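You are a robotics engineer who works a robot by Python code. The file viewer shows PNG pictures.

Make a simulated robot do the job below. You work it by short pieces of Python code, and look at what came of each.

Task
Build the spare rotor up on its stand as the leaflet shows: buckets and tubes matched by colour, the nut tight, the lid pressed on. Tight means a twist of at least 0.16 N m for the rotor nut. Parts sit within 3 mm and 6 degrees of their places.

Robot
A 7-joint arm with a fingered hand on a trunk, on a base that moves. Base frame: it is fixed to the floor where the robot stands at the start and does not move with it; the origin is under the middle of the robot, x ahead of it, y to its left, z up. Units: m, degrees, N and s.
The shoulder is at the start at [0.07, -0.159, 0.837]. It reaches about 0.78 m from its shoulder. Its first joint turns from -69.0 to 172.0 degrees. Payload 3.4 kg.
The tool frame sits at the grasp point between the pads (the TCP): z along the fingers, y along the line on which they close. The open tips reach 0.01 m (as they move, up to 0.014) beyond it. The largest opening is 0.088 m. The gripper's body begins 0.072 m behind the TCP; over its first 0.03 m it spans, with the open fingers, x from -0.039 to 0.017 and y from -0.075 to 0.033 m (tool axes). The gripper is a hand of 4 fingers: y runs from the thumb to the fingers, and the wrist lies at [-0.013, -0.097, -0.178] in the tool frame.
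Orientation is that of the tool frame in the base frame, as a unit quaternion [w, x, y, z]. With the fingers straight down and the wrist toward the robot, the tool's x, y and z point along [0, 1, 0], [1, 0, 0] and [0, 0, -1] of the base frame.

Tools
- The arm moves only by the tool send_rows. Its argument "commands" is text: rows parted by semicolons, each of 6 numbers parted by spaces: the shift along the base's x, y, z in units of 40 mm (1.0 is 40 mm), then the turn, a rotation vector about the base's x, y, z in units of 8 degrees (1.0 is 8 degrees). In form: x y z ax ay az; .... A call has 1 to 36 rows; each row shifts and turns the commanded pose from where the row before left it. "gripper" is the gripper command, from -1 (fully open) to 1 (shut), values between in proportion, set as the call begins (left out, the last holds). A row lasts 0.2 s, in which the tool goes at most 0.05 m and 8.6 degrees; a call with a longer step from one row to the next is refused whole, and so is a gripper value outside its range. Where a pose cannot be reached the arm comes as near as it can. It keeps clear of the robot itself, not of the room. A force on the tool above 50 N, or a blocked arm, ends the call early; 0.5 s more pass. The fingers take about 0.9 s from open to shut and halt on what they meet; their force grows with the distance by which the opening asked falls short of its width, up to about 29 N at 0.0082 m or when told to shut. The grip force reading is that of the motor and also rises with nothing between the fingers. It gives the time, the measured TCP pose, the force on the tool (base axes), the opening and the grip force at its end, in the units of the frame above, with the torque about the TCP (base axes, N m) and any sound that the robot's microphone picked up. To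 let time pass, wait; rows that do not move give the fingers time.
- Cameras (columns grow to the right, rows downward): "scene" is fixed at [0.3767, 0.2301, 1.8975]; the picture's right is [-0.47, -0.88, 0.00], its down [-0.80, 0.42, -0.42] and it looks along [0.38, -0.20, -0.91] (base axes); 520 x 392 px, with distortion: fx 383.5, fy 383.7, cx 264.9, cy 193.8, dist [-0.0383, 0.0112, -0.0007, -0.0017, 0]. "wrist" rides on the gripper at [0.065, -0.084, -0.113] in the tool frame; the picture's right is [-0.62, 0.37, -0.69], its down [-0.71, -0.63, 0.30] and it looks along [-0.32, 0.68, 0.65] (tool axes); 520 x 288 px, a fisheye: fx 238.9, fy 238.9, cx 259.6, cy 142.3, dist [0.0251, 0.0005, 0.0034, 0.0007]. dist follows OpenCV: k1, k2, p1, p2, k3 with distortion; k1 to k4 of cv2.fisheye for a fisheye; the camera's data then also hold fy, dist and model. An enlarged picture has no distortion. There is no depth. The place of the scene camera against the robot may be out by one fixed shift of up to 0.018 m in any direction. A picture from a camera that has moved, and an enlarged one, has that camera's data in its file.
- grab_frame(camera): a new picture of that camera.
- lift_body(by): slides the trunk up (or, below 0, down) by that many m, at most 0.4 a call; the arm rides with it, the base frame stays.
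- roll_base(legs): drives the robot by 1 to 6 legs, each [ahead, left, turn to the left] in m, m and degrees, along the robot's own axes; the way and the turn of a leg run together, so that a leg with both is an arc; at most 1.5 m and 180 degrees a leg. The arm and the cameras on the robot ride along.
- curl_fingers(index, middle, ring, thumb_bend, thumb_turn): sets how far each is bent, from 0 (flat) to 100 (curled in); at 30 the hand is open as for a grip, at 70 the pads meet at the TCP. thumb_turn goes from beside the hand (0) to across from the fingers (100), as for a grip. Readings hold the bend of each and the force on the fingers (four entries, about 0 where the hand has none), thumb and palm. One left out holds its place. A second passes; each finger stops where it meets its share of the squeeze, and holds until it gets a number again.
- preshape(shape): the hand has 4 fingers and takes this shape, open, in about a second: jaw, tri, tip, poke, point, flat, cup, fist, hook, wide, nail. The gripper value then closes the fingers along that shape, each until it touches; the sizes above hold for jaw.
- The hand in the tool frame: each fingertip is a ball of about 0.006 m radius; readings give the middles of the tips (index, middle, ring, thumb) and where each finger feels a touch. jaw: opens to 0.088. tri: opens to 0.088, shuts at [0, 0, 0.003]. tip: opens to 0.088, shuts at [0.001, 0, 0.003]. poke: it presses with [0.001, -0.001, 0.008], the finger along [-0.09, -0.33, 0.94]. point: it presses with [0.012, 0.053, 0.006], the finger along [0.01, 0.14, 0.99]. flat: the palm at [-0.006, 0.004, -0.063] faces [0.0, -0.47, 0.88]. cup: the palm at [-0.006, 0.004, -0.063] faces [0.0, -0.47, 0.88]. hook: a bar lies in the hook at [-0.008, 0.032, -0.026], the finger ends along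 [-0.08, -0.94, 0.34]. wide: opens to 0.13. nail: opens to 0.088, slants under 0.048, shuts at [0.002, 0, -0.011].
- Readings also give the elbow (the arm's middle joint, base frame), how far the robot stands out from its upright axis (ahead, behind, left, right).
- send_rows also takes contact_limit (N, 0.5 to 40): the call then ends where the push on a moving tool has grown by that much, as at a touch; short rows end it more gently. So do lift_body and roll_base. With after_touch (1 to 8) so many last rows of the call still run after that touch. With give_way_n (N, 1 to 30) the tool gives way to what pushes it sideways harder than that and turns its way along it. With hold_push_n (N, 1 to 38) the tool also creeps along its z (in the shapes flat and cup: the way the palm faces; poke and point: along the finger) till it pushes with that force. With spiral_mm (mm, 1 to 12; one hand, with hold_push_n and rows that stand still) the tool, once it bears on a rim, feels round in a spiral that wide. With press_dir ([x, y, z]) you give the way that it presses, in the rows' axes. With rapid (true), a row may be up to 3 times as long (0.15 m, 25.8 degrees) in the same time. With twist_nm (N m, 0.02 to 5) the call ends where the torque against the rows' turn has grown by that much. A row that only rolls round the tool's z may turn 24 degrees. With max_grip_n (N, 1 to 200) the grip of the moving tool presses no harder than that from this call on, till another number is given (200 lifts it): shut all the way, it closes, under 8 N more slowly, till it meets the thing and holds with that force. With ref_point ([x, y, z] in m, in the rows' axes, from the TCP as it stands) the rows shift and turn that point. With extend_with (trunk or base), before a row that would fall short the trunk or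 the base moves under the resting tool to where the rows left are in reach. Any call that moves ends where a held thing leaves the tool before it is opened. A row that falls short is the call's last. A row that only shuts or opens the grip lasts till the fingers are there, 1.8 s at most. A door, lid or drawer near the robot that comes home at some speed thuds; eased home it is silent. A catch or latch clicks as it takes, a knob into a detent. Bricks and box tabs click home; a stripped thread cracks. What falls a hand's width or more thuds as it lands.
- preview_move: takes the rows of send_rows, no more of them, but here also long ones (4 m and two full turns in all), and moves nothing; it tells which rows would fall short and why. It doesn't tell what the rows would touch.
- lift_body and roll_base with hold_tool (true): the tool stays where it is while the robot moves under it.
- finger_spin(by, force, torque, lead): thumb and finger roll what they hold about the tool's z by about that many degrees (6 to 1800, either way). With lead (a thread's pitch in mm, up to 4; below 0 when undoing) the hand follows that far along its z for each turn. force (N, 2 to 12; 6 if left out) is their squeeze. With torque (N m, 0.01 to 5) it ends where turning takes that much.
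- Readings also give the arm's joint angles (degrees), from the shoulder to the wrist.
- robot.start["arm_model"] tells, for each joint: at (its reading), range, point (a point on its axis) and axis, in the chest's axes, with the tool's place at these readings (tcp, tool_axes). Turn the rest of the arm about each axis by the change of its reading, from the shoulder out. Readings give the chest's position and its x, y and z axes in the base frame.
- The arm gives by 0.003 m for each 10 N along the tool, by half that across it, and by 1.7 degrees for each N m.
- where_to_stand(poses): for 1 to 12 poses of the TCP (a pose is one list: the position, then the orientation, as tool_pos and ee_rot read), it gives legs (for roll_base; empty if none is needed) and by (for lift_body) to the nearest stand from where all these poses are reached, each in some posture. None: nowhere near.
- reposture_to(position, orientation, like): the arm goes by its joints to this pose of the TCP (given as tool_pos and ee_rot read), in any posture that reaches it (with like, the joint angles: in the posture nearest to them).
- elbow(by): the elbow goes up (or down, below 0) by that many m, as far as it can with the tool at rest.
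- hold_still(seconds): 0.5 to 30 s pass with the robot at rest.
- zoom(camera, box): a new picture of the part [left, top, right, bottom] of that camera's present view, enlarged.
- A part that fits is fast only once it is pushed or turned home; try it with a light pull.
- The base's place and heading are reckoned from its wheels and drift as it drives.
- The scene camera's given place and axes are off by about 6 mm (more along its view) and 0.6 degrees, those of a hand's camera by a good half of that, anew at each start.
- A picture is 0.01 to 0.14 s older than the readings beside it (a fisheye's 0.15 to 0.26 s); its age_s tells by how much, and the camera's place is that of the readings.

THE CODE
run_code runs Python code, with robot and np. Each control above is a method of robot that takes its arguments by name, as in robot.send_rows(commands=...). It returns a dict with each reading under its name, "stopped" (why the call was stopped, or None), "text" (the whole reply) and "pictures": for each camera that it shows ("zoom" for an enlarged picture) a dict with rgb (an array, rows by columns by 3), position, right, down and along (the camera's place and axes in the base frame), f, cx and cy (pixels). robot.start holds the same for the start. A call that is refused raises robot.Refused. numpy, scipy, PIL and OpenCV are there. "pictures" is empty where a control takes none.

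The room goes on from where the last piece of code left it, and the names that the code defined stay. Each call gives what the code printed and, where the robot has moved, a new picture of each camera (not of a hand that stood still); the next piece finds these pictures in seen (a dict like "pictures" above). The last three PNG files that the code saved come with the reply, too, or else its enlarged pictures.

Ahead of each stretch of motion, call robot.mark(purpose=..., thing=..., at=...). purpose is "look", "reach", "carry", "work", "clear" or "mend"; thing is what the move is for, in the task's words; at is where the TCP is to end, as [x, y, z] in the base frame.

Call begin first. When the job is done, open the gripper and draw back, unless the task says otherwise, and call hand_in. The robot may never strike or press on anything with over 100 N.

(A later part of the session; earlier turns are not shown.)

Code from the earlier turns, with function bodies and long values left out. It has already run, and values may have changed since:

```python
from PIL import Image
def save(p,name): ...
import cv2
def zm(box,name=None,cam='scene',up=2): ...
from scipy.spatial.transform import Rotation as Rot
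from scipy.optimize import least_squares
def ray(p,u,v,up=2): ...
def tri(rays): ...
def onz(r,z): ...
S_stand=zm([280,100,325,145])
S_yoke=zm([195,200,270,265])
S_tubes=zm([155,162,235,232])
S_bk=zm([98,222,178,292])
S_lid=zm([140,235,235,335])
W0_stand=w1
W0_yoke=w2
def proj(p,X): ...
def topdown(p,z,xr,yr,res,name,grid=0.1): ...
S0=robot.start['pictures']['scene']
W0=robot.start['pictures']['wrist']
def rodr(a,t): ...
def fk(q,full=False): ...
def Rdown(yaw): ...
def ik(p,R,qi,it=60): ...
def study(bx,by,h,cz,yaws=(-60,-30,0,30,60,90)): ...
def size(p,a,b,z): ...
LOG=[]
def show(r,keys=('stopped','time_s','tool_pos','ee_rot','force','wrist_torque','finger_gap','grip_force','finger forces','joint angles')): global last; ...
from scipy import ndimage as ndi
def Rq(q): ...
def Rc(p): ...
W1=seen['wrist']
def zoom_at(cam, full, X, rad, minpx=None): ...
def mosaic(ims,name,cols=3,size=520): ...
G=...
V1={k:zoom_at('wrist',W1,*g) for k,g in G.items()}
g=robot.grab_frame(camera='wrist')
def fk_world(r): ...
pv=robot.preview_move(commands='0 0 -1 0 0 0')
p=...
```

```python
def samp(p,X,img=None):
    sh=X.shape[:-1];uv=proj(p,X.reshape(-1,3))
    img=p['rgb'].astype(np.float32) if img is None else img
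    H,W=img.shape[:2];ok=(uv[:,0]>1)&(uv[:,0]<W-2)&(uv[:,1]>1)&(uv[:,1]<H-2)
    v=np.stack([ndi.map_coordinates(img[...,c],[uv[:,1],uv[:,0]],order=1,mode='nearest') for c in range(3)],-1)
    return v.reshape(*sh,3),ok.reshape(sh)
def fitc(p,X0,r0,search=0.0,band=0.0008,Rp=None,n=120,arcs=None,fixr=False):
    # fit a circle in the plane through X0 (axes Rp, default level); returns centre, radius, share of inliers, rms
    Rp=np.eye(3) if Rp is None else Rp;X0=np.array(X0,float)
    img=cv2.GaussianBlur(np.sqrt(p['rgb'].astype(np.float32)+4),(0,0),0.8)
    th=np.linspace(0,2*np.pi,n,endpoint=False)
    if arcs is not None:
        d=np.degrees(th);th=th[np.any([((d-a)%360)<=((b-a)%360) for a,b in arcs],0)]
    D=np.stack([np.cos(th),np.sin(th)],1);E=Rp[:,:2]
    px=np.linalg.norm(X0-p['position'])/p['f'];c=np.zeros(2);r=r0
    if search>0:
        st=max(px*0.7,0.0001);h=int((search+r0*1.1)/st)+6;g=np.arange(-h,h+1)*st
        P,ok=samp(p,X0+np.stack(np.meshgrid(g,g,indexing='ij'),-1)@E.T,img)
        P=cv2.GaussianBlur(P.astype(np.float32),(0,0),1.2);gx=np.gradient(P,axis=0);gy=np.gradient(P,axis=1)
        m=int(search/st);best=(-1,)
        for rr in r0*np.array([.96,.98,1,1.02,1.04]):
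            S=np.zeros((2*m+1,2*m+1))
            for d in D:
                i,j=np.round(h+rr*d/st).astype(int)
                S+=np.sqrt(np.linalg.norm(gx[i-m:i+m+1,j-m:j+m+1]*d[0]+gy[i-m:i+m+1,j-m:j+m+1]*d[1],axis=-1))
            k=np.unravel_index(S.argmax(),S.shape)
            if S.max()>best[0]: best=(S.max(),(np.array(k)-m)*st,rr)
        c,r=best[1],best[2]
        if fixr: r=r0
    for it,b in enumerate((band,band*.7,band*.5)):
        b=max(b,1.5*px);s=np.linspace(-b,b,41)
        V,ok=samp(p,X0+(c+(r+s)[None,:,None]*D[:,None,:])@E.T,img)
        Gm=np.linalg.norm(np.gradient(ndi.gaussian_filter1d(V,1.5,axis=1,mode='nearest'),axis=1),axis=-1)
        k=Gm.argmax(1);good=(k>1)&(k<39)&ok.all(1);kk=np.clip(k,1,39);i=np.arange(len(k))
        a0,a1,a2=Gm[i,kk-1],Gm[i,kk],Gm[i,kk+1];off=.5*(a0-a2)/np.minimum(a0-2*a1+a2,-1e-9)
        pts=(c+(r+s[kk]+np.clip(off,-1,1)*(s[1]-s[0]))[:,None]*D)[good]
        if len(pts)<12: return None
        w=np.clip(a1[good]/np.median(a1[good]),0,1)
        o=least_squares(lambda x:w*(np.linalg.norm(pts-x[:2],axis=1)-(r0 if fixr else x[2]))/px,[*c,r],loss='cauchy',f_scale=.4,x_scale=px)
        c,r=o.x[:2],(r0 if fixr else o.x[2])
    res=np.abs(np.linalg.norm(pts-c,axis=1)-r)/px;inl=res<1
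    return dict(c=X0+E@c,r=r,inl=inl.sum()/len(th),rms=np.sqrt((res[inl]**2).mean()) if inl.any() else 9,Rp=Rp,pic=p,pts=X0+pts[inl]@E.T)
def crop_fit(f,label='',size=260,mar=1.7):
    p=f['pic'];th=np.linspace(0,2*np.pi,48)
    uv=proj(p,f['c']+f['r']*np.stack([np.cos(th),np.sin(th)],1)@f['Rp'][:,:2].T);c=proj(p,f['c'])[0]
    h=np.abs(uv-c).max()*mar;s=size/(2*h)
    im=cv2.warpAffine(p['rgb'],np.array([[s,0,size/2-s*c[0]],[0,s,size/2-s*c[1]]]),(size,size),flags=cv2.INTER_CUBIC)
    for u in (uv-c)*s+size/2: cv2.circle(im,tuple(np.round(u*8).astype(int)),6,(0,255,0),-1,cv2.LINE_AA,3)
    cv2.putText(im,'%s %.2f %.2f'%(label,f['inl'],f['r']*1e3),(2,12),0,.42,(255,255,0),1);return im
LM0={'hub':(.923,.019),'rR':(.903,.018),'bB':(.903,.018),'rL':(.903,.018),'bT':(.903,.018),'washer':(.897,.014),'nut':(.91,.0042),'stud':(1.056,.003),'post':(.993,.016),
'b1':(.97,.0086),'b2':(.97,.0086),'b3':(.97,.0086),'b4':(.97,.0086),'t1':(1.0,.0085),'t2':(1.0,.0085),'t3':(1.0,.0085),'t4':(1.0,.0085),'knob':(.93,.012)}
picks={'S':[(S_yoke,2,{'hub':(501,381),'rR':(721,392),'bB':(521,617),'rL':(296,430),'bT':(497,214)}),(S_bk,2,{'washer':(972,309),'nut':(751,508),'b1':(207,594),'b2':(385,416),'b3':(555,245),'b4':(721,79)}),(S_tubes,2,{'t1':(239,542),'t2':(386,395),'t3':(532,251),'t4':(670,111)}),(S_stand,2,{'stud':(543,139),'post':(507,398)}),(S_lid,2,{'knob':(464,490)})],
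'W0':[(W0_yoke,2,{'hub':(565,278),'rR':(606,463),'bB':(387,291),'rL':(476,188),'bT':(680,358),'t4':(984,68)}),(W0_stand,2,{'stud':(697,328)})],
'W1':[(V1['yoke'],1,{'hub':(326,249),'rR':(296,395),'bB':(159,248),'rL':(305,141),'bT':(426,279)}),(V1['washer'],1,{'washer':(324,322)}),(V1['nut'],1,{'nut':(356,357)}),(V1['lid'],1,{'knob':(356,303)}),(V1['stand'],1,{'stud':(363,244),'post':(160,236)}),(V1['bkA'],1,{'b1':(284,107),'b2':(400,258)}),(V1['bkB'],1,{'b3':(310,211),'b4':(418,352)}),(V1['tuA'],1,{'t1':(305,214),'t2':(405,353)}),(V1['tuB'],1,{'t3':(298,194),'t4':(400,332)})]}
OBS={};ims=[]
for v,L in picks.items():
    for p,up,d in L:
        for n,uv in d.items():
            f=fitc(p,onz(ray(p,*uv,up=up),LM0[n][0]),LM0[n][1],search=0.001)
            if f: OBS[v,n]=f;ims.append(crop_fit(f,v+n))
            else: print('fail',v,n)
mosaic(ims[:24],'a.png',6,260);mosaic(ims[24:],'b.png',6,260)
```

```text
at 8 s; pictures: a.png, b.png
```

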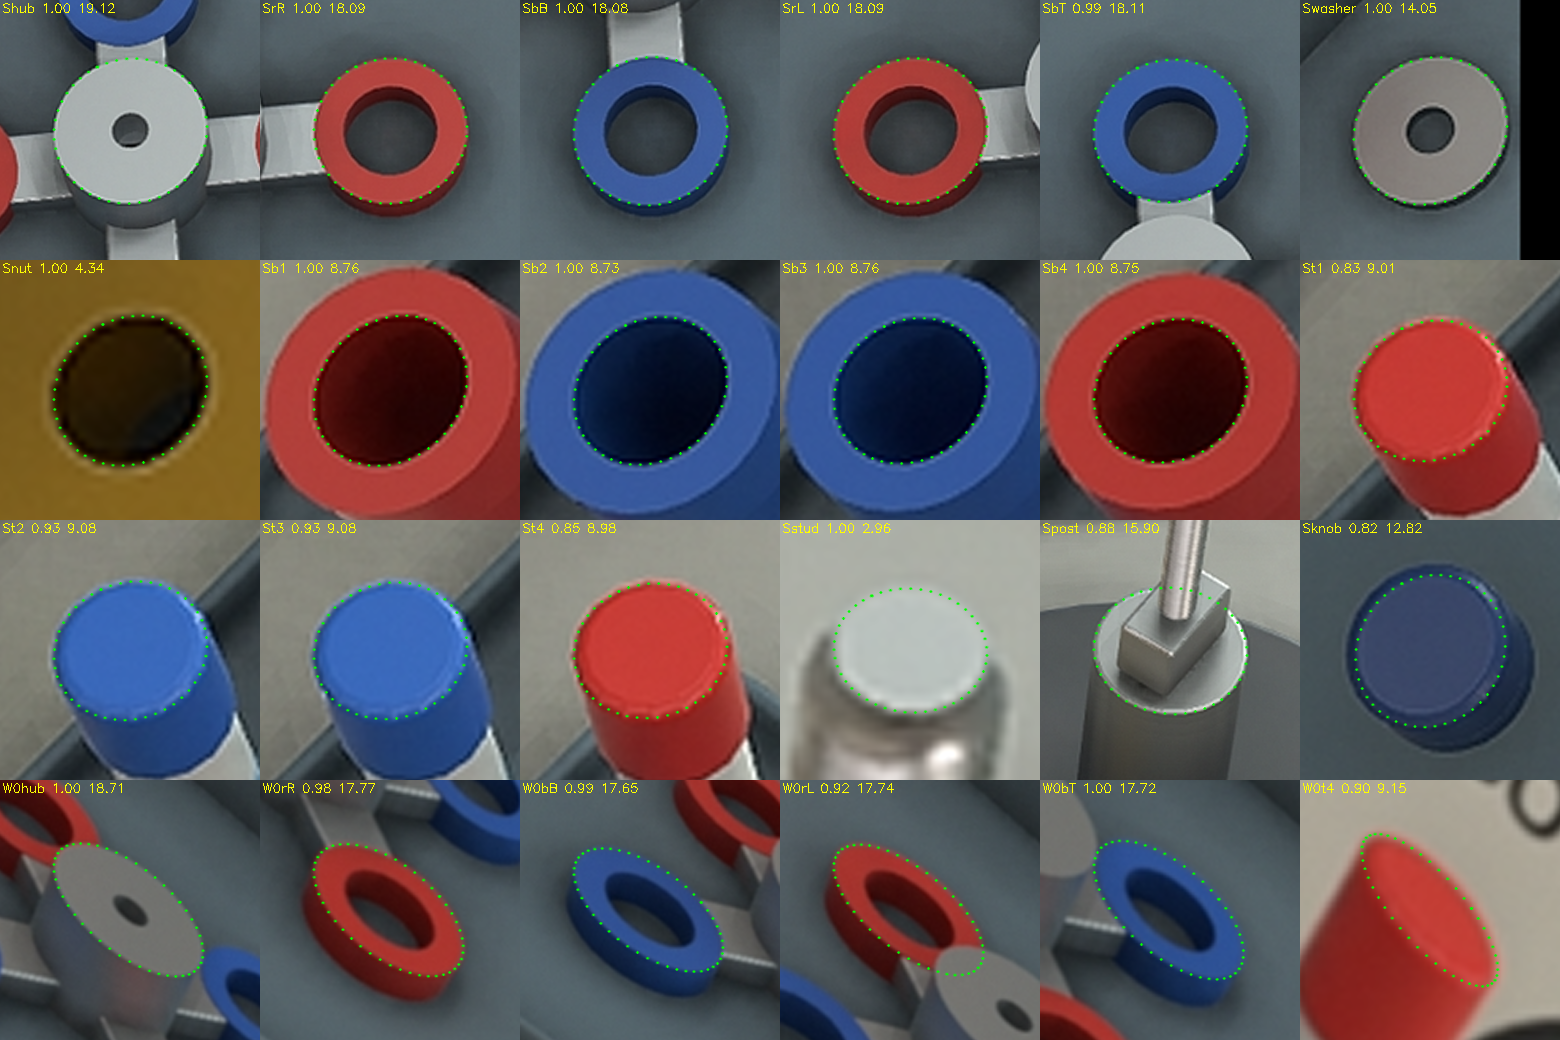

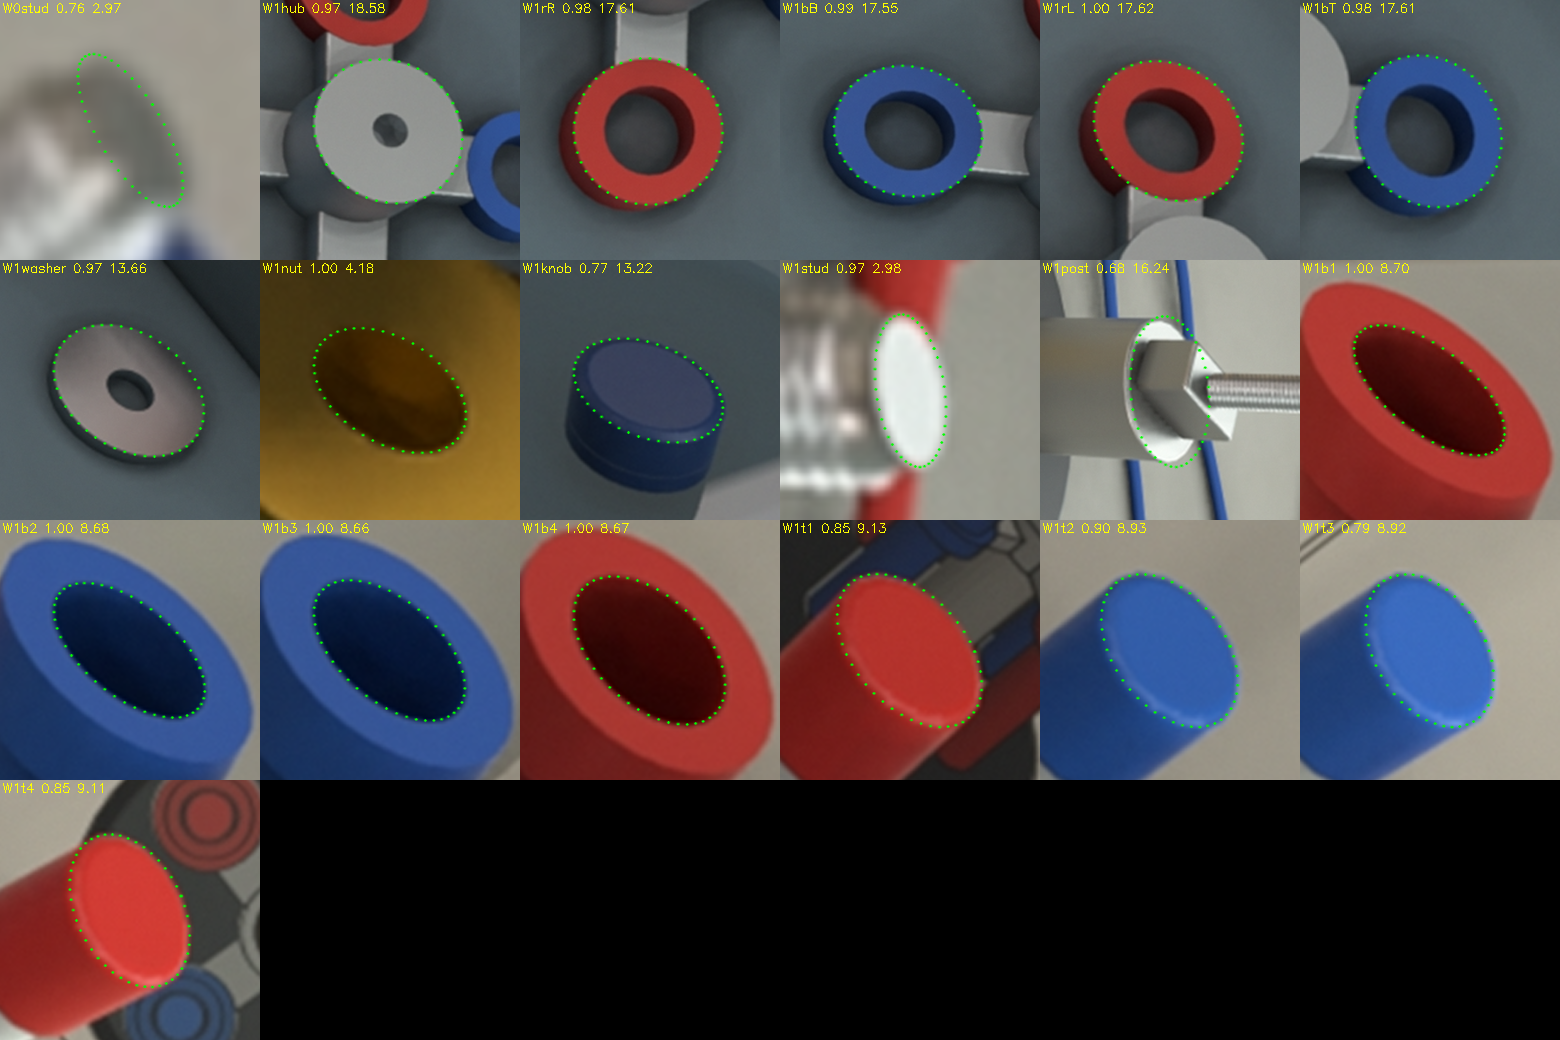

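```python
OBS.pop(('W1','post'),None)
M_R0=Rq(last['ee_rot']).T@Rc(W1);M_t0=np.array([0.0655,-0.0835,-0.111])
VIEW={'S':dict(kind='scene',full=S0),'W0':dict(kind='wrist',full=W0,r=robot.start,loose=True),'W1':dict(kind='wrist',full=W1,r=last)}
ZG={'rR':'ring','bB':'ring','rL':'ring','bT':'ring','b1':'bk','b2':'bk','b3':'bk','b4':'bk','t1':'tu','t2':'tu','t3':'tu','t4':'tu'}
RG=dict(ZG);SIG={'t1':.4,'t2':.4,'t3':.4,'t4':.4,'knob':.5,'post':.3}
LM={n:np.array(OBS['S',n]['c']) for n in LM0};LR={RG.get(n,n):LM0[n][1] for n in LM0}
EXTRA=[]
def ex(v): return Rot.from_rotvec(v).as_matrix()
CAL={}
def campose(v,mt,d):
    V=VIEW[v]
    if V['kind']=='scene': return V['full']['position']+d[:3],ex(d[3:])@Rc(V['full'])
    R=ex(d[3:])@Rq(V['r']['ee_rot']);t=np.array(V['r']['tool_pos'])+d[:3]
    return t+R@(M_t0+mt[:3]),R@ex(mt[3:])@M_R0
def BA(verbose=True):
    vs=list(VIEW);ns=[n for n in LM if any(k[1]==n for k in OBS)];rs=sorted({RG.get(n,n) for n in ns})
    ob=[]
    for (v,n),f in OBS.items():
        p=f['pic'];d=f['c']-p['position'];D=np.linalg.norm(d);ob.append((v,n,Rc(p).T@d/D,f['r']/D,D/p['f']))
    x0=np.r_[CAL.get('mount',np.zeros(6)),np.concatenate([CAL.get(v,np.zeros(6)) for v in vs]),np.concatenate([LM[n] for n in ns]),[LR[k] for k in rs]]
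    def un(x):
        i=6;dv={v:x[i+6*k:i+6*k+6] for k,v in enumerate(vs)};i+=6*len(vs)
        L={n:x[i+3*k:i+3*k+3] for k,n in enumerate(ns)};i+=3*len(ns)
        return x[:6],dv,L,dict(zip(rs,x[i:]))
    def res(x,pr=False):
        mt,dv,L,R_=un(x);o=[mt[:3]/.003,mt[3:]/np.radians(.4)];cp={}
        for v in vs:
            V=VIEW[v];d=dv[v];cp[v]=campose(v,mt,d)
            if V['kind']=='scene': o+=[d[:3]/.015,d[3:]/np.radians(.7)]
            elif V.get('loose'): o+=[d[:3]/[.012,.012,.002],d[3:]/np.radians([.2,.2,1])]
            else: o+=[d[:3]/.001,d[3:]/np.radians(.15)]
        for v,n,dc,ar,px in ob:
            t,R=cp[v];X=R.T@(L[n]-t);D=np.linalg.norm(X);s=max(SIG.get(n,.12)*1e-3,.35*px)
            e=(X-dc*D)/s;er=(ar*D-R_[RG.get(n,n)])/max(s*.6,1e-4)
            e=e/(1+(e@e)/16)**.25;er=er/(1+er*er/16)**.25
            if pr and (np.linalg.norm(e)>2.5 or abs(er)>2.5): print('  off',v,n,((X-dc*D)*1e3).round(2),round((ar*D-R_[RG.get(n,n)])*1e3,2))
            o+=[e,[er]]
        for g in set(ZG.values()):
            z=np.array([L[n][2] for n in ns if ZG.get(n)==g])
            if len(z): o.append((z-z.mean())/.00015)
        o.append((L['stud']-L['post'])[:2]/.0002)
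        for f in EXTRA: o.append(np.atleast_1d(f(L,R_)))
        return np.concatenate(o)
    o=least_squares(res,x0,x_scale=1e-3,max_nfev=30);mt,dv,L,R_=un(o.x)
    CAL['mount']=mt;CAL.update(dv);LM.update(L);LR.update(R_)
    res(o.x,True);print('cost',round(o.cost,1),'n',len(ob),'mount',(mt[:3]*1e3).round(1),np.degrees(mt[3:]).round(2))
    if verbose:
        for v in vs: print(v,(dv[v][:3]*1e3).round(1),np.degrees(dv[v][3:]).round(2))
        for n in ns: print(n,L[n],round(R_[RG.get(n,n)]*1e3,2))
EXTRA.append(lambda L,R:np.r_[(L['rR']+L['rL'])[:2]/2-L['hub'][:2],(L['bB']+L['bT'])[:2]/2-L['hub'][:2]]/.0001)
BA()
print(np.linalg.norm(LM['rR']-LM['rL']),np.linalg.norm(LM['bB']-LM['bT']),np.degrees(np.arctan2(*(LM['rL']-LM['rR'])[1::-1])),np.degrees(np.arctan2(*(LM['bT']-LM['bB'])[1::-1])))
```

```text
cost 8.8 n 42 mount [ 0.1 -0.4 -0.3] [-0.17  0.06 -0.22]
S [14.2  1.3 -6.5] [ 0.04 -0.2  -0.62]
W0 [-2.9 -4.4  1.1] [-0.04 -0.09 -0.38]
W1 [-0.   0.  -0.2] [0.02 0.04 0.04]
hub [0.7432 0.1464 0.9118] 19.27
rR [0.724  0.1017 0.8914] 18.24
bB [0.6984 0.1657 0.8914] 18.24
rL [0.7624 0.1911 0.8914] 18.24
bT [0.7879 0.1272 0.8914] 18.24
washer [0.7743 0.2931 0.8856] 14.15
nut [0.7497 0.3575 0.8979] 4.35
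stud [ 0.9166 -0.174   1.0498] 3.04
post [ 0.9166 -0.174   0.9807] 16.03
b1 [0.7582 0.457  0.9812] 8.54
b2 [0.7772 0.41   0.9812] 8.54
b3 [0.7961 0.3631 0.9812] 8.54
b4 [0.815  0.3161 0.9812] 8.54
t1 [0.8359 0.2645 1.0004] 9.07
t2 [0.8537 0.2203 1.0004] 9.07
t3 [0.8716 0.1761 1.0004] 9.07
t4 [0.8896 0.132  1.0004] 9.07
knob [0.6438 0.3366 0.9183] 13.32
0.09734786847231525 0.09737779377701626 66.73680506834366 -23.259513849207366
at 8 s; pictures: none, as the robot has not moved
```

```python
def cur(): return np.array(last['tool_pos']),Rq(last['ee_rot'])
def yaw_of(R): return np.degrees(np.arctan2(R[1,1],R[0,1]))
def path_rows(pts,R1=None,vmax=0.036,wmax=7.0,n=None,rot_span=(0,1),rad=0.03,p0=None,R0=None,ease=True):
    # flowing path from the present pose through pts (corners rounded), turning to R1 on the way
    if p0 is None: p0,R0=cur()
    P=[np.array(p0)]+[np.array(p,float) for p in pts];C=[P[0]]
    for i in range(1,len(P)-1):
        a,b=P[i-1]-P[i],P[i+1]-P[i];la,lb=np.linalg.norm(a),np.linalg.norm(b)
        A=P[i]+a/la*min(rad,la*(.9 if i==1 else .5));B=P[i]+b/lb*min(rad,lb*(.9 if i==len(P)-2 else .5))
        C+=[(1-t)**2*A+2*t*(1-t)*P[i]+t*t*B for t in np.linspace(0,1,12)]
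    C=np.array(C+[P[-1]]);s=np.r_[0,np.cumsum(np.linalg.norm(np.diff(C,axis=0),axis=1))];L=s[-1]
    rv=Rot.from_matrix((R0 if R1 is None else R1)@R0.T).as_rotvec();ang=np.degrees(np.linalg.norm(rv))
    for N in ([n] if n else range(1,37)):
        v=np.ones(N)
        if ease and N>3: v=np.minimum(1,np.minimum(np.arange(1,N+1),np.arange(N,0,-1))/3.)
        u=np.r_[0,np.cumsum(v)/v.sum()];X=np.stack([np.interp(u*L,s,C[:,k]) for k in range(3)],1) if L>1e-9 else np.tile(C[0],(N+1,1))
        w=np.clip((u-rot_span[0])/(rot_span[1]-rot_span[0]),0,1)
        dX=np.diff(X,axis=0);dw=np.diff(w)
        if np.linalg.norm(dX,axis=1).max()<=vmax+1e-9 and dw.max()*ang<=wmax: break
    return '; '.join(' '.join('%.4f'%x for x in np.r_[d/0.04,np.degrees(rv)*k/8]) for d,k in zip(dX,dw))
def grip_val(gap): return float(np.clip(1-2*gap/0.088,-1,1))
def go(pts,R1=None,send={},preview=True,**k):
    rows=path_rows(pts,R1,**k)
    if preview:
        pv=robot.preview_move(commands=rows)
        if 'every row is in reach' not in pv['text']: print(pv['text']);raise RuntimeError('not in reach')
    r=show(robot.send_rows(commands=rows,**send))
    e=np.array(r['tool_pos'])-np.array(pts[-1]);print('  rows',rows.count(';')+1,'miss mm',(e*1e3).round(1),'yaw %.1f'%yaw_of(Rq(r['ee_rot'])), 'tilt',np.degrees(Rq(r['ee_rot'])[:2,2]).round(2),[l for l in r['text'].split('\n') if not any(l.startswith(k) for k in KN)])
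    return r
KN=['time_s','tool_pos','ee_rot','force:','wrist_torque','finger_gap','grip_force','shape','bend','finger forces','fingertips','joint angles','elbow','trunk travel','robot x','stands out','chest ']
zm([240,155,340,255],'a.png')
tgt=[0.741,0.146,0.975]
robot.mark(purpose='reach',thing='rotor',at=tgt)
r=show(robot.preshape(shape='tri'));print(r['fingertips'],r['bend'])
r=go([tgt],Rdown(-68.3),send=dict(gripper=grip_val(0.062)));print(r['fingertips'],r['bend'])
```

```text
stopped=None; time_s=8.7; tool_pos=[0.6404, 0.0651, 1.1947]; ee_rot=[-0.001, 0.518, 0.855, 0.001]; force=[0.2, 0.3, 0.8]; wrist_torque=[0.02, -0.02, -0.01]; finger_gap=0.0863; grip_force=0.0; finger forces=[0.1, 0.0, 0.1, 0.1, 0.1, 0.1]; joint angles=[163.6, 75.9, 58.4, 137.4, 98.8, 86.6, -121.1]
[[0.0069, 0.0487, 0.0021], [-0.0067, 0.0498, 0.003], [-0.0208, -0.0055, -0.0448], [0.0003, -0.0499, 0.0005]] [31.0, 30.0, 93.0, 30.0, 97.0]
stopped=None; time_s=13.2; tool_pos=[0.7393, 0.1479, 0.9716]; ee_rot=[-0.001, 0.982, 0.188, -0.003]; force=[-0.9, -0.2, 0.2]; wrist_torque=[-0.02, 0.02, -0.01]; finger_gap=0.0636; grip_force=0.0; finger forces=[0.0, 0.0, 0.0, 0.1, 0.1, 0.0]; joint angles=[116.7, 23.5, 47.1, 96.2, 98.7, 92.4, -23.6]
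  rows 16 miss mm [-1.7  1.9 -3.4] yaw -68.3 tilt [-0.36  0.05] ["joints allow a turn about the tool's z of: [250.0, -120.0]"]
[[0.0066, 0.0372, 0.0029], [-0.0068, 0.0366, 0.0025], [-0.021, -0.0059, -0.0464], [-0.0007, -0.0375, 0.0026]] [42.0, 42.0, 95.0, 40.0, 99.0]
at 13 s; pictures: scene, wrist, a.png
```

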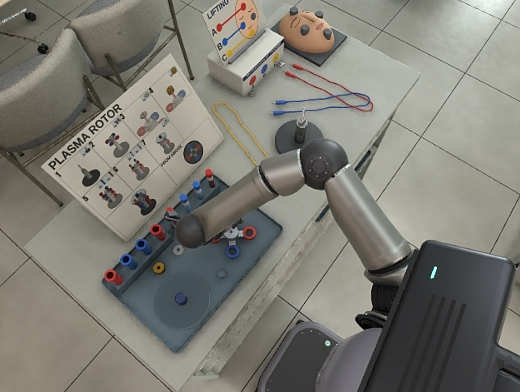

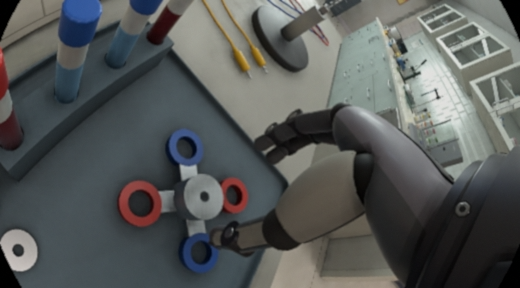

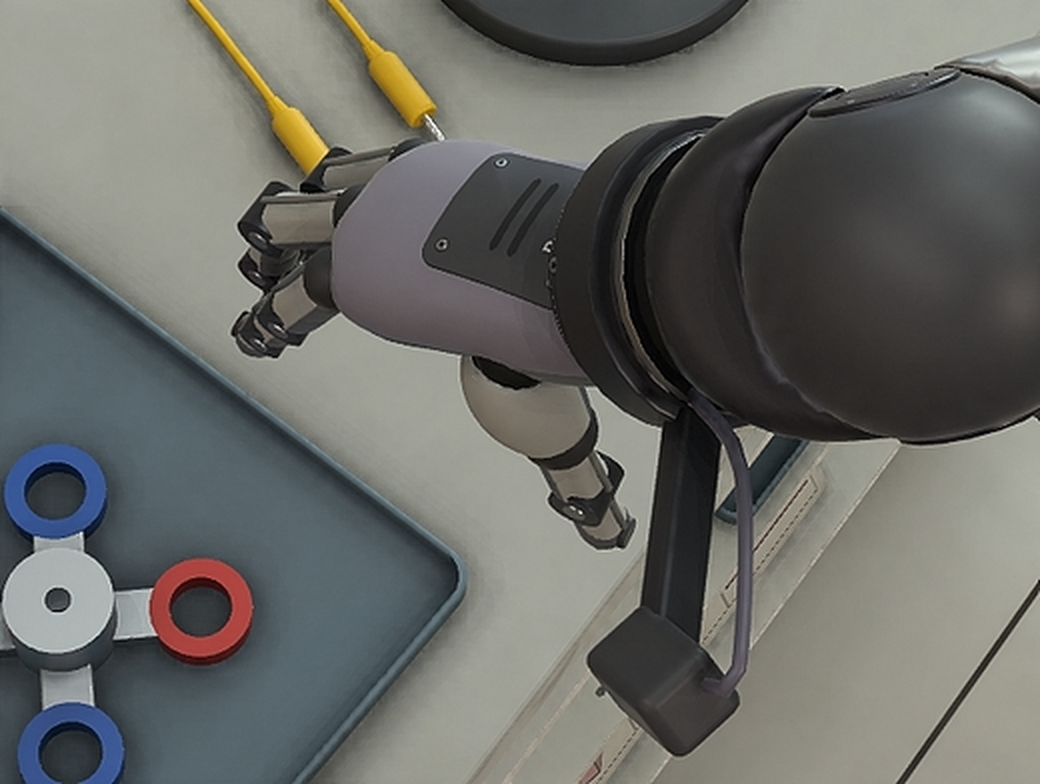

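```python
def corr(p,v):
    t,R=campose(v,CAL['mount'],CAL.get(v,np.zeros(6)));q=dict(p);q.update(position=t,right=R[:,0],down=R[:,1],along=R[:,2]);return q
def newview(v):
    full=robot.grab_frame(camera='wrist')['pictures']['wrist'];VIEW[v]=dict(kind='wrist',full=full,r={k:x for k,x in last.items() if k!='pictures'})
    R=Rq(last['ee_rot']);print('given mount',(R.T@(full['position']-np.array(last['tool_pos']))*1e3).round(1),'cam-tool world',((full['position']-np.array(last['tool_pos'])-R@M_t0)*1e3).round(1),'fk-tool',((fk_world(last)[0]-last['tool_pos'])*1e3).round(1))
    return corr(full,v)
def zview(v,X,rad,minpx=None):
    cam=VIEW[v]['kind'];z=zoom_at(cam,corr(VIEW[v]['full'],v),X,rad,minpx);return z and corr(z,v)
def observe(v,names,search=0.004,name='a.png',mininl=.6):
    ims=[]
    for n in names:
        r0=LR[RG.get(n,n)];z=zview(v,LM[n],r0*1.3+search+.003)
        if z is None: continue
        f=fitc(z,LM[n],r0,search=search)
        if f:
            ims.append(crop_fit(f,n))
            if f['inl']>mininl: OBS[v,n]=f
    if name: mosaic(ims,name,6,260)
newview('W2');observe('W2',['hub','rR','bB','rL','bT','washer','t2','t3'],search=.007)
BA()
print(np.linalg.norm(LM['rR']-LM['rL']),np.linalg.norm(LM['bB']-LM['bT']),np.degrees(np.arctan2(*(LM['rL']-LM['rR'])[1::-1])),np.degrees(np.arctan2(*(LM['bT']-LM['bB'])[1::-1])))
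```

```text
given mount [  67.8  -84.8 -113.4] cam-tool world [1.7 2.1 2.4] fk-tool [1.3 0.3 2.7]
cost 9.9 n 49 mount [ 1.5 -1.2 -0.3] [-0.12  0.09 -0.24]
S [13.6  1.4 -7.7] [ 0.05 -0.14 -0.57]
W0 [-2.8 -4.9  1. ] [-0.05 -0.09 -0.34]
W1 [-0.2  0.  -0.4] [0.02 0.04 0.07]
W2 [0.1 0.  0.1] [-0.   -0.   -0.03]
hub [0.7407 0.1473 0.9125] 19.22
rR [0.7216 0.1026 0.8922] 18.19
bB [0.6961 0.1664 0.8921] 18.19
rL [0.7598 0.1919 0.8922] 18.19
bT [0.7853 0.1281 0.8922] 18.19
washer [0.7717 0.2936 0.8862] 14.14
nut [0.747  0.3579 0.8986] 4.34
stud [ 0.9141 -0.1723  1.0499] 3.03
post [ 0.9141 -0.1723  0.9809] 15.99
b1 [0.7555 0.4571 0.9817] 8.52
b2 [0.7745 0.4103 0.9816] 8.52
b3 [0.7934 0.3634 0.9816] 8.52
b4 [0.8123 0.3166 0.9816] 8.52
t1 [0.8333 0.2652 1.0007] 9.06
t2 [0.851  0.2211 1.0007] 9.06
t3 [0.8689 0.1769 1.0007] 9.06
t4 [0.8869 0.133  1.0007] 9.06
knob [0.6415 0.3369 0.9191] 13.29
0.09709111094864913 0.0970627264009719 66.80514701730011 -23.23584604768398
at 13 s; pictures: a.png
```

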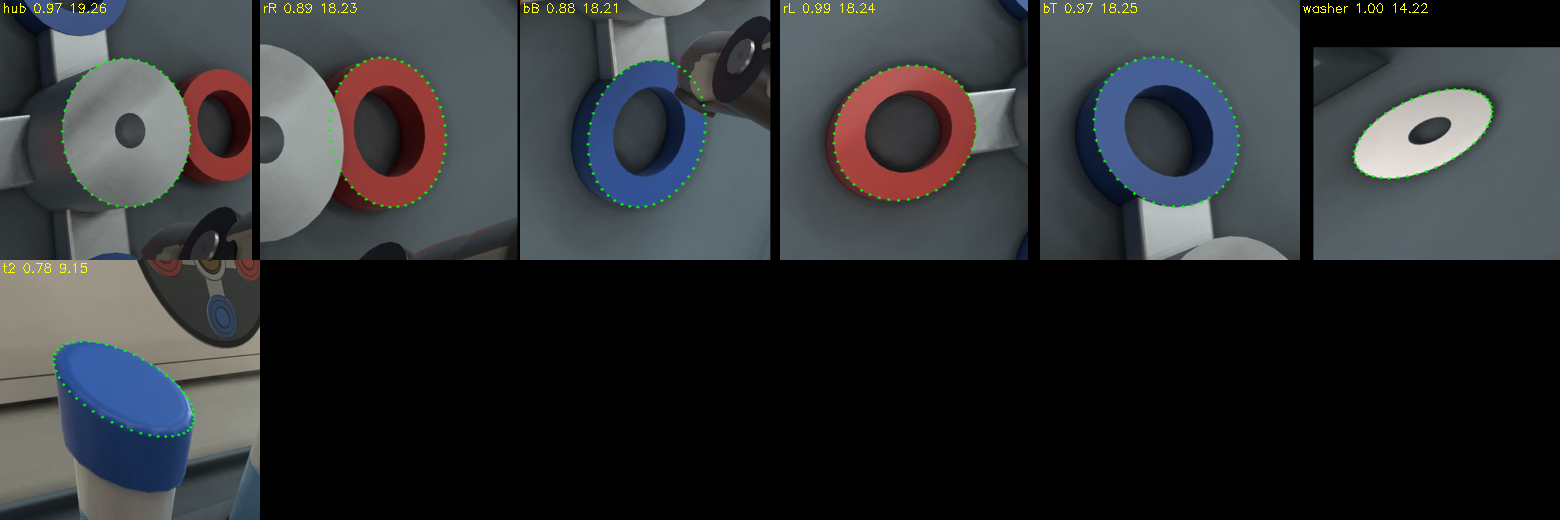

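```python
EXTRA.append(lambda L,R:np.r_[np.linalg.norm(L['rR']-L['rL'])-.096,np.linalg.norm(L['bB']-L['bT'])-.096]/.00003)
BA()
def toolpose(v):
    d=CAL.get(v,np.zeros(6));r=VIEW[v]['r'];return np.array(r['tool_pos'])+d[:3],ex(d[3:])@Rq(r['ee_rot'])
t,R=toolpose('W2');print('hub in tool',R.T@(LM['hub']-t)*1e3)
d=LM['hub']+[0,0,-0.008]-t;print(d)
```

```text
cost 11.7 n 49 mount [ 0.3  0.6 -0.6] [-0.07  0.07 -0.24]
S [ 17.6  -0.3 -14.8] [ 0.03 -0.11 -0.56]
W0 [ 0.6 -2.   0.6] [-0.08 -0.08 -0.31]
W1 [-0.1  0.1 -1.3] [0.02 0.07 0.06]
W2 [-0.  -0.1  1.2] [-0.01 -0.01 -0.03]
hub [0.7404 0.1463 0.9157] 19.01
rR [0.7215 0.1021 0.8956] 17.99
bB [0.6963 0.1652 0.8956] 17.99
rL [0.7593 0.1904 0.8956] 17.99
bT [0.7845 0.1274 0.8956] 17.99
washer [0.771  0.2911 0.8896] 13.99
nut [0.7466 0.3546 0.9019] 4.3
stud [ 0.912  -0.1697  1.0519] 3.0
post [ 0.9119 -0.1697  0.9836] 15.82
b1 [0.7551 0.4529 0.9841] 8.43
b2 [0.7739 0.4065 0.9841] 8.43
b3 [0.7926 0.3602 0.9841] 8.43
b4 [0.8113 0.3138 0.9841] 8.43
t1 [0.832  0.263  1.0029] 8.96
t2 [0.8496 0.2193 1.0029] 8.96
t3 [0.8673 0.1757 1.0029] 8.96
t4 [0.8851 0.1322 1.0029] 8.96
knob [0.6422 0.3339 0.9224] 13.15
hub in tool [ 0.8186  2.0051 57.1418]
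[ 0.0012 -0.0015 -0.0652]
at 13 s; pictures: none, as the robot has not moved
```

```python
tgt=cur()[0]+d
robot.mark(purpose='reach',thing='rotor',at=tgt.round(4).tolist())
r=go([tgt],None,vmax=0.018)
newview('W3');observe('W3',['hub','rR','bB','rL','bT'],search=.004);BA(False)
t,R=toolpose('W3');print('hub in tool',R.T@(LM['hub']-t)*1e3,CAL['W3']*1e3)
z=zview('W3',LM['hub'],.05);Image.fromarray(z['rgb']).resize((900,900),Image.LANCZOS).save('b.png')
```

```text
stopped=None; time_s=14.9; tool_pos=[0.742, 0.1449, 0.9202]; ee_rot=[-0.019, 0.982, 0.187, 0.002]; force=[2.0, -3.9, 27.2]; wrist_torque=[1.14, 0.39, 0.01]; finger_gap=0.0609; grip_force=0.0; finger forces=[0.0, 0.0, 0.0, 0.0, 27.5, 0.0]; joint angles=[110.3, 22.9, 45.0, 94.1, 94.8, 85.8, -21.2]
  rows 6 miss mm [ 1.5 -1.5 13.8] yaw -68.4 tilt [-0.18  2.18] ['touch: [-, -, -, [0.0037, -0.0439, 0.008]]', "joints allow a turn about the tool's z of: [250.0, -310.0]"]
given mount [  66.5  -84.6 -112.6] cam-tool world [0.5 1.4 1.6] fk-tool [-1.2  0.8  1.7]
cost 11.7 n 49 mount [ 0.3  0.6 -0.6] [-0.07  0.07 -0.24]
hub in tool [-0.9981 -1.7002  4.5851] [0. 0. 0. 0. 0. 0.]
at 15 s; pictures: scene, wrist, a.png, b.png
```

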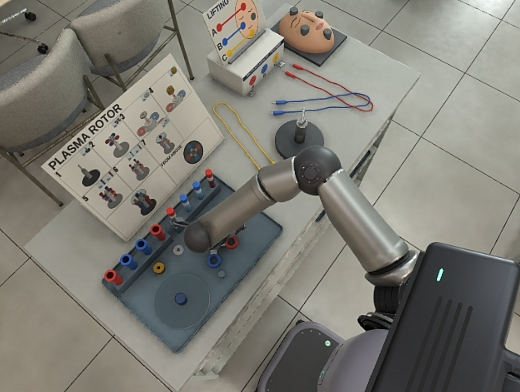

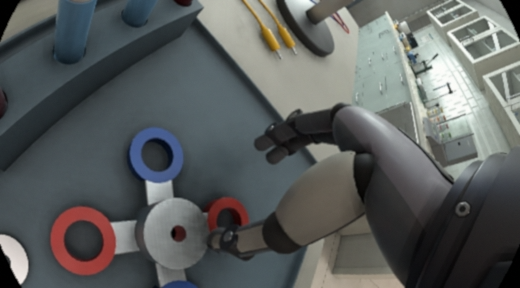

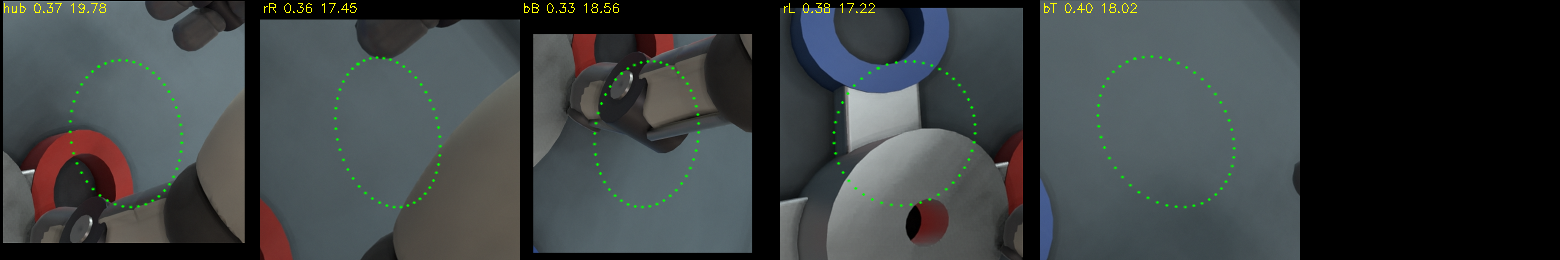

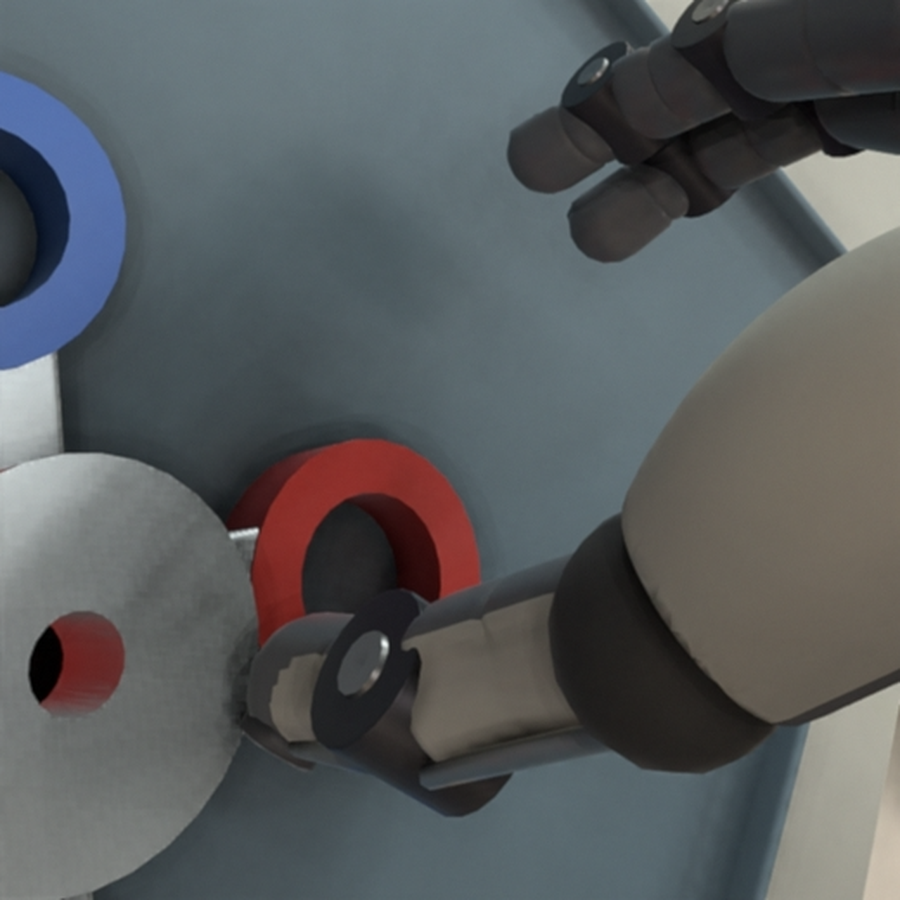

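```python
Ssn=robot.grab_frame(camera='scene')['pictures']['scene']
zs=zm([175,205,265,285],'a.png')
OLD={n:LM[n].copy() for n in ['hub','rR','bB','rL','bT']}
full=corr(VIEW['W3']['full'],'W3')
def ray_full(p,u,v):
    if p.get('model')=='fisheye':
        xy=cv2.fisheye.undistortPoints(np.array([[[u,v]]],float),np.array([[p['f'],0,p['cx']],[0,p['fy'],p['cy']],[0,0,1]]),np.array(p['dist']))[0,0]
    else:
        xy=cv2.undistortPoints(np.array([[[u,v]]],float),np.array([[p['f'],0,p['cx']],[0,p['fy'],p['cy']],[0,0,1]]),np.array(p['dist']))[0,0]
    d=p['right']*xy[0]+p['down']*xy[1]+p['along'];return np.array(p['position']),d/np.linalg.norm(d)
ims=[];NEW={}
for n,uv in {'hub':(178,233),'rL':(84,240),'bT':(157,154),'rR':(231,219)}.items():
    X=onz(ray_full(full,*uv),OLD[n][2]);r0=LR[RG.get(n,n)]
    f=fitc(zview('W3',X,.03),X,r0,search=.003);ims.append(crop_fit(f,n));NEW[n]=f['c'];print(n,f['c'],f['c']-OLD[n])
mosaic(ims,'b.png',4,260)
Image.fromarray(np.hstack([S0['rgb'][150:370,80:320],Ssn['rgb'][150:370,80:320]])).resize((1440,660),Image.LANCZOS).save('c.png')
```

```text
hub [0.7432 0.1998 0.9157] [0.0028 0.0535 0.    ]
rL [0.7625 0.2436 0.8956] [0.0032 0.0532 0.    ]
bT [0.7869 0.1806 0.8956] [0.0024 0.0532 0.    ]
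rR [0.724  0.1561 0.8956] [0.0024 0.054  0.    ]
at 15 s; pictures: a.png, b.png, c.png
```

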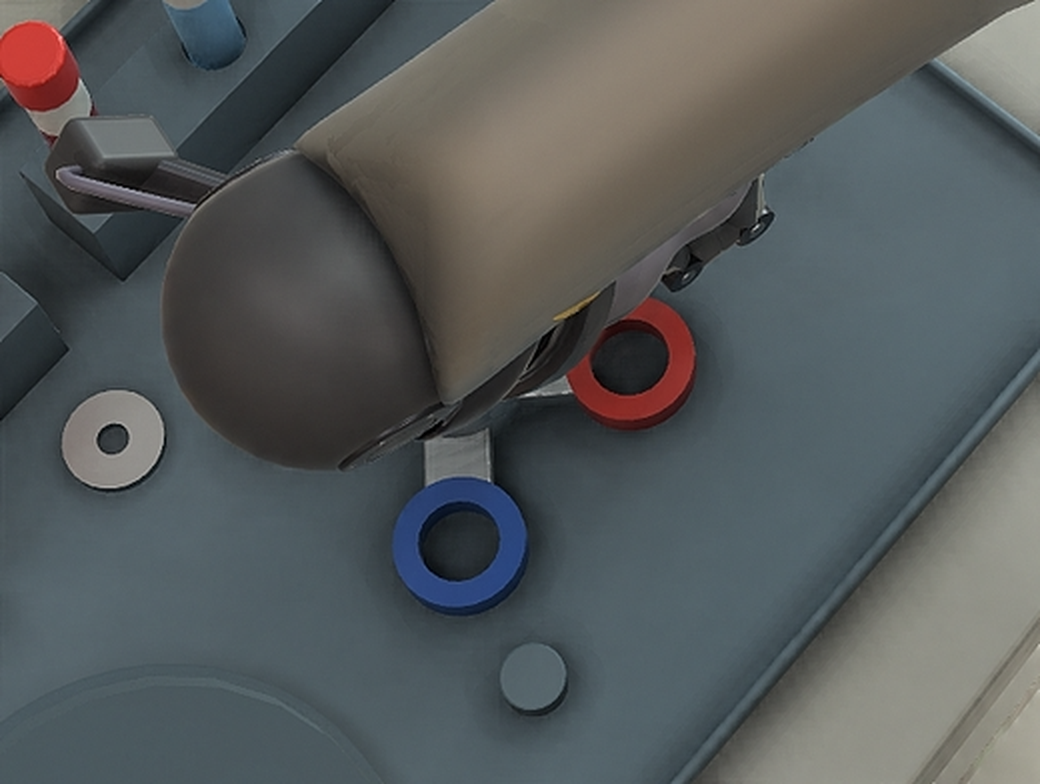

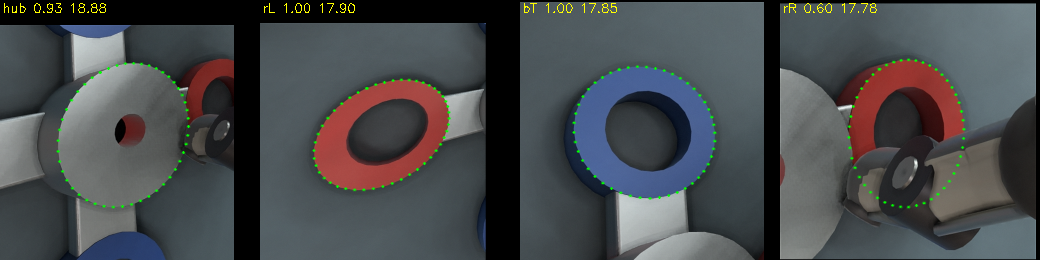

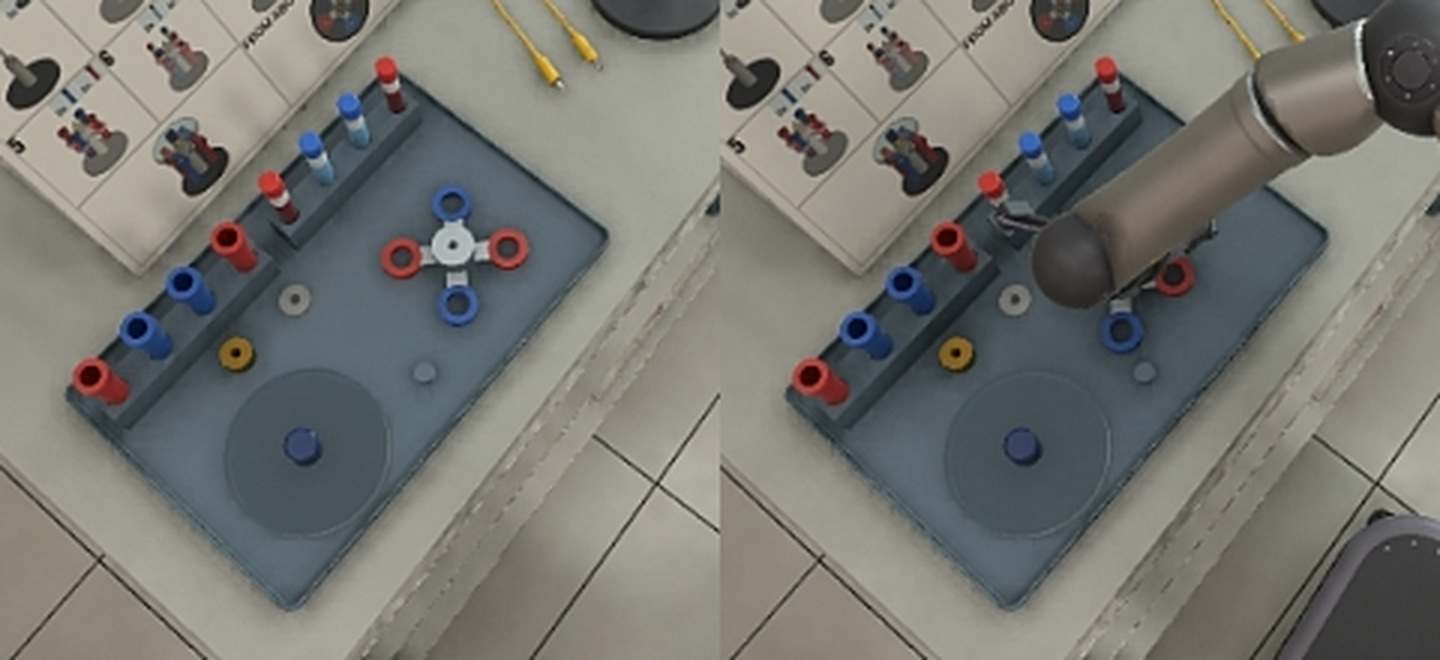

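```python
sh=np.mean([NEW[n]-OLD[n] for n in NEW],0)
for n in OLD:
    LM[n+'2']=OLD[n]+sh;RG[n+'2']=RG.get(n,n)
    if n in ZG: ZG[n+'2']='ring'
ZG['hub']='hub';ZG['hub2']='hub'
VIEW.pop('W3');CAL.pop('W3')
cmd=np.array([0.7405,0.1464,0.9064]);tgt=np.array([*LM['hub2'][:2],0.94])
robot.mark(purpose='mend',thing='rotor',at=tgt.round(4).tolist())
r=go([[0.7405,0.1464,0.948],tgt],None,vmax=0.02,rad=0.012,p0=cmd,R0=Rdown(-68.3))
newview('W4');observe('W4',['hub2','rR2','bB2','rL2','bT2','washer','nut'],search=.004)
def yoke_con(s): 
    EXTRA.append(lambda L,R:np.r_[(L['rR'+s]+L['rL'+s])[:2]/2-L['hub'+s][:2],(L['bB'+s]+L['bT'+s])[:2]/2-L['hub'+s][:2],np.linalg.norm(L['rR'+s]-L['rL'+s])-.096,np.linalg.norm(L['bB'+s]-L['bT'+s])-.096]/.0001)
print([k for k in OBS if k[0]=='W4'])
BA(False)
t,R=toolpose('W4');print('hub in tool',R.T@(LM['hub2']-t)*1e3,CAL['W4']*1e3,LM['hub2'])
```

```text
stopped=None; time_s=16.8; tool_pos=[0.7432, 0.1993, 0.9423]; ee_rot=[-0.001, 0.982, 0.188, -0.001]; force=[1.0, 0.1, 1.2]; wrist_torque=[0.0, -0.01, 0.02]; finger_gap=0.0626; grip_force=0.1; finger forces=[0.0, 0.0, 0.0, 0.1, 0.1, 0.1]; joint angles=[108.9, 13.4, 48.6, 83.1, 99.8, 91.6, -24.3]
  rows 7 miss mm [ 0.1 -0.5  2.3] yaw -68.3 tilt [-0.13  0.09] ["joints allow a turn about the tool's z of: [240.0, -300.0]"]
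given mount [  66.4  -83.7 -111.3] cam-tool world [0.8 0.5 0.3] fk-tool [-0.2  0.2 -0. ]
[('W4', 'hub2'), ('W4', 'rR2'), ('W4', 'bB2'), ('W4', 'rL2'), ('W4', 'bT2'), ('W4', 'washer')]
cost 12.6 n 55 mount [ 0.2  1.  -0.6] [-0.09  0.07 -0.17]
hub in tool [ 0.477  -0.8561 26.549 ] [-0.7858 -0.2745 -0.0074 -0.4004  0.3313  0.4391] [0.7425 0.2    0.9157]
at 17 s; pictures: scene, wrist, a.png
```

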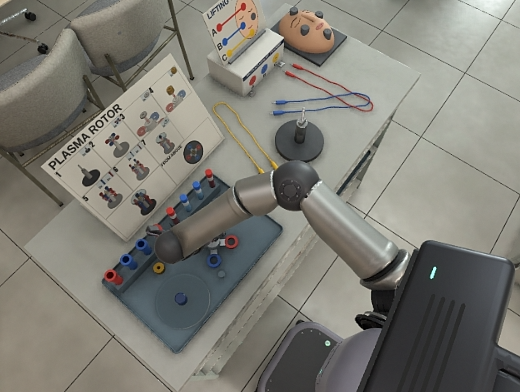

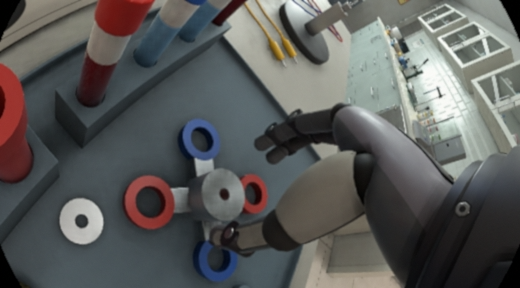

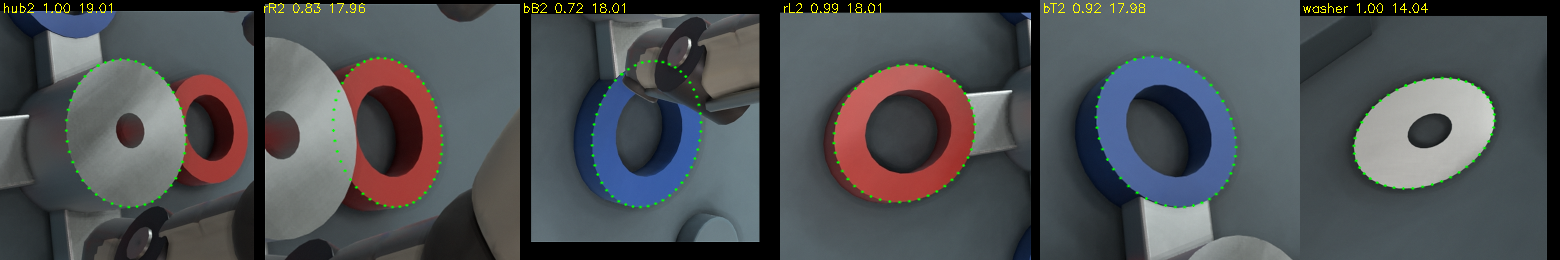

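```python
yoke_con('2')
d=LM['hub2']+[0,0,-0.008]-t;tgt=cur()[0]+d
robot.mark(purpose='reach',thing='rotor',at=tgt.round(4).tolist())
r=go([tgt],None,vmax=0.012,send=dict(contact_limit=4))
newview('W5');observe('W5',['hub2','rR2','bB2','rL2','bT2','washer'],search=.003);BA(False)
t,R=toolpose('W5');print('hub in tool',R.T@(LM['hub2']-t)*1e3,CAL['W5']*1e3,r['fingertips'])
```

```text
stopped=None; time_s=18.6; tool_pos=[0.7437, 0.2029, 0.9083]; ee_rot=[-0.002, 0.982, 0.188, 0.0]; force=[0.3, -0.1, -0.1]; wrist_torque=[0.01, 0.01, -0.02]; finger_gap=0.0626; grip_force=0.1; finger forces=[0.1, 0.0, 0.0, 0.0, 0.1, 0.1]; joint angles=[104.6, 11.8, 47.3, 80.4, 98.1, 88.8, -23.4]
  rows 3 miss mm [0.4 2.6 0.5] yaw -68.3 tilt [-0.04  0.23] ["joints allow a turn about the tool's z of: [240.0, -290.0]"]
given mount [  66.2  -81.7 -111.3] cam-tool world [ 1.3 -1.5  0.3] fk-tool [-0.  -1.7  0.2]
cost 15.6 n 60 mount [ 0.2  1.3 -0.6] [-0.1   0.06 -0.18]
hub in tool [-1.3055  1.0211 -6.2696] [-0.1149 -1.0146  1.0217 -0.4723 -0.0849  0.4158] [[0.0066, 0.0372, 0.0029], [-0.0068, 0.0366, 0.0025], [-0.021, -0.0059, -0.0464], [0.0006, -0.0379, 0.0033]]
at 19 s; pictures: scene, wrist, a.png
```

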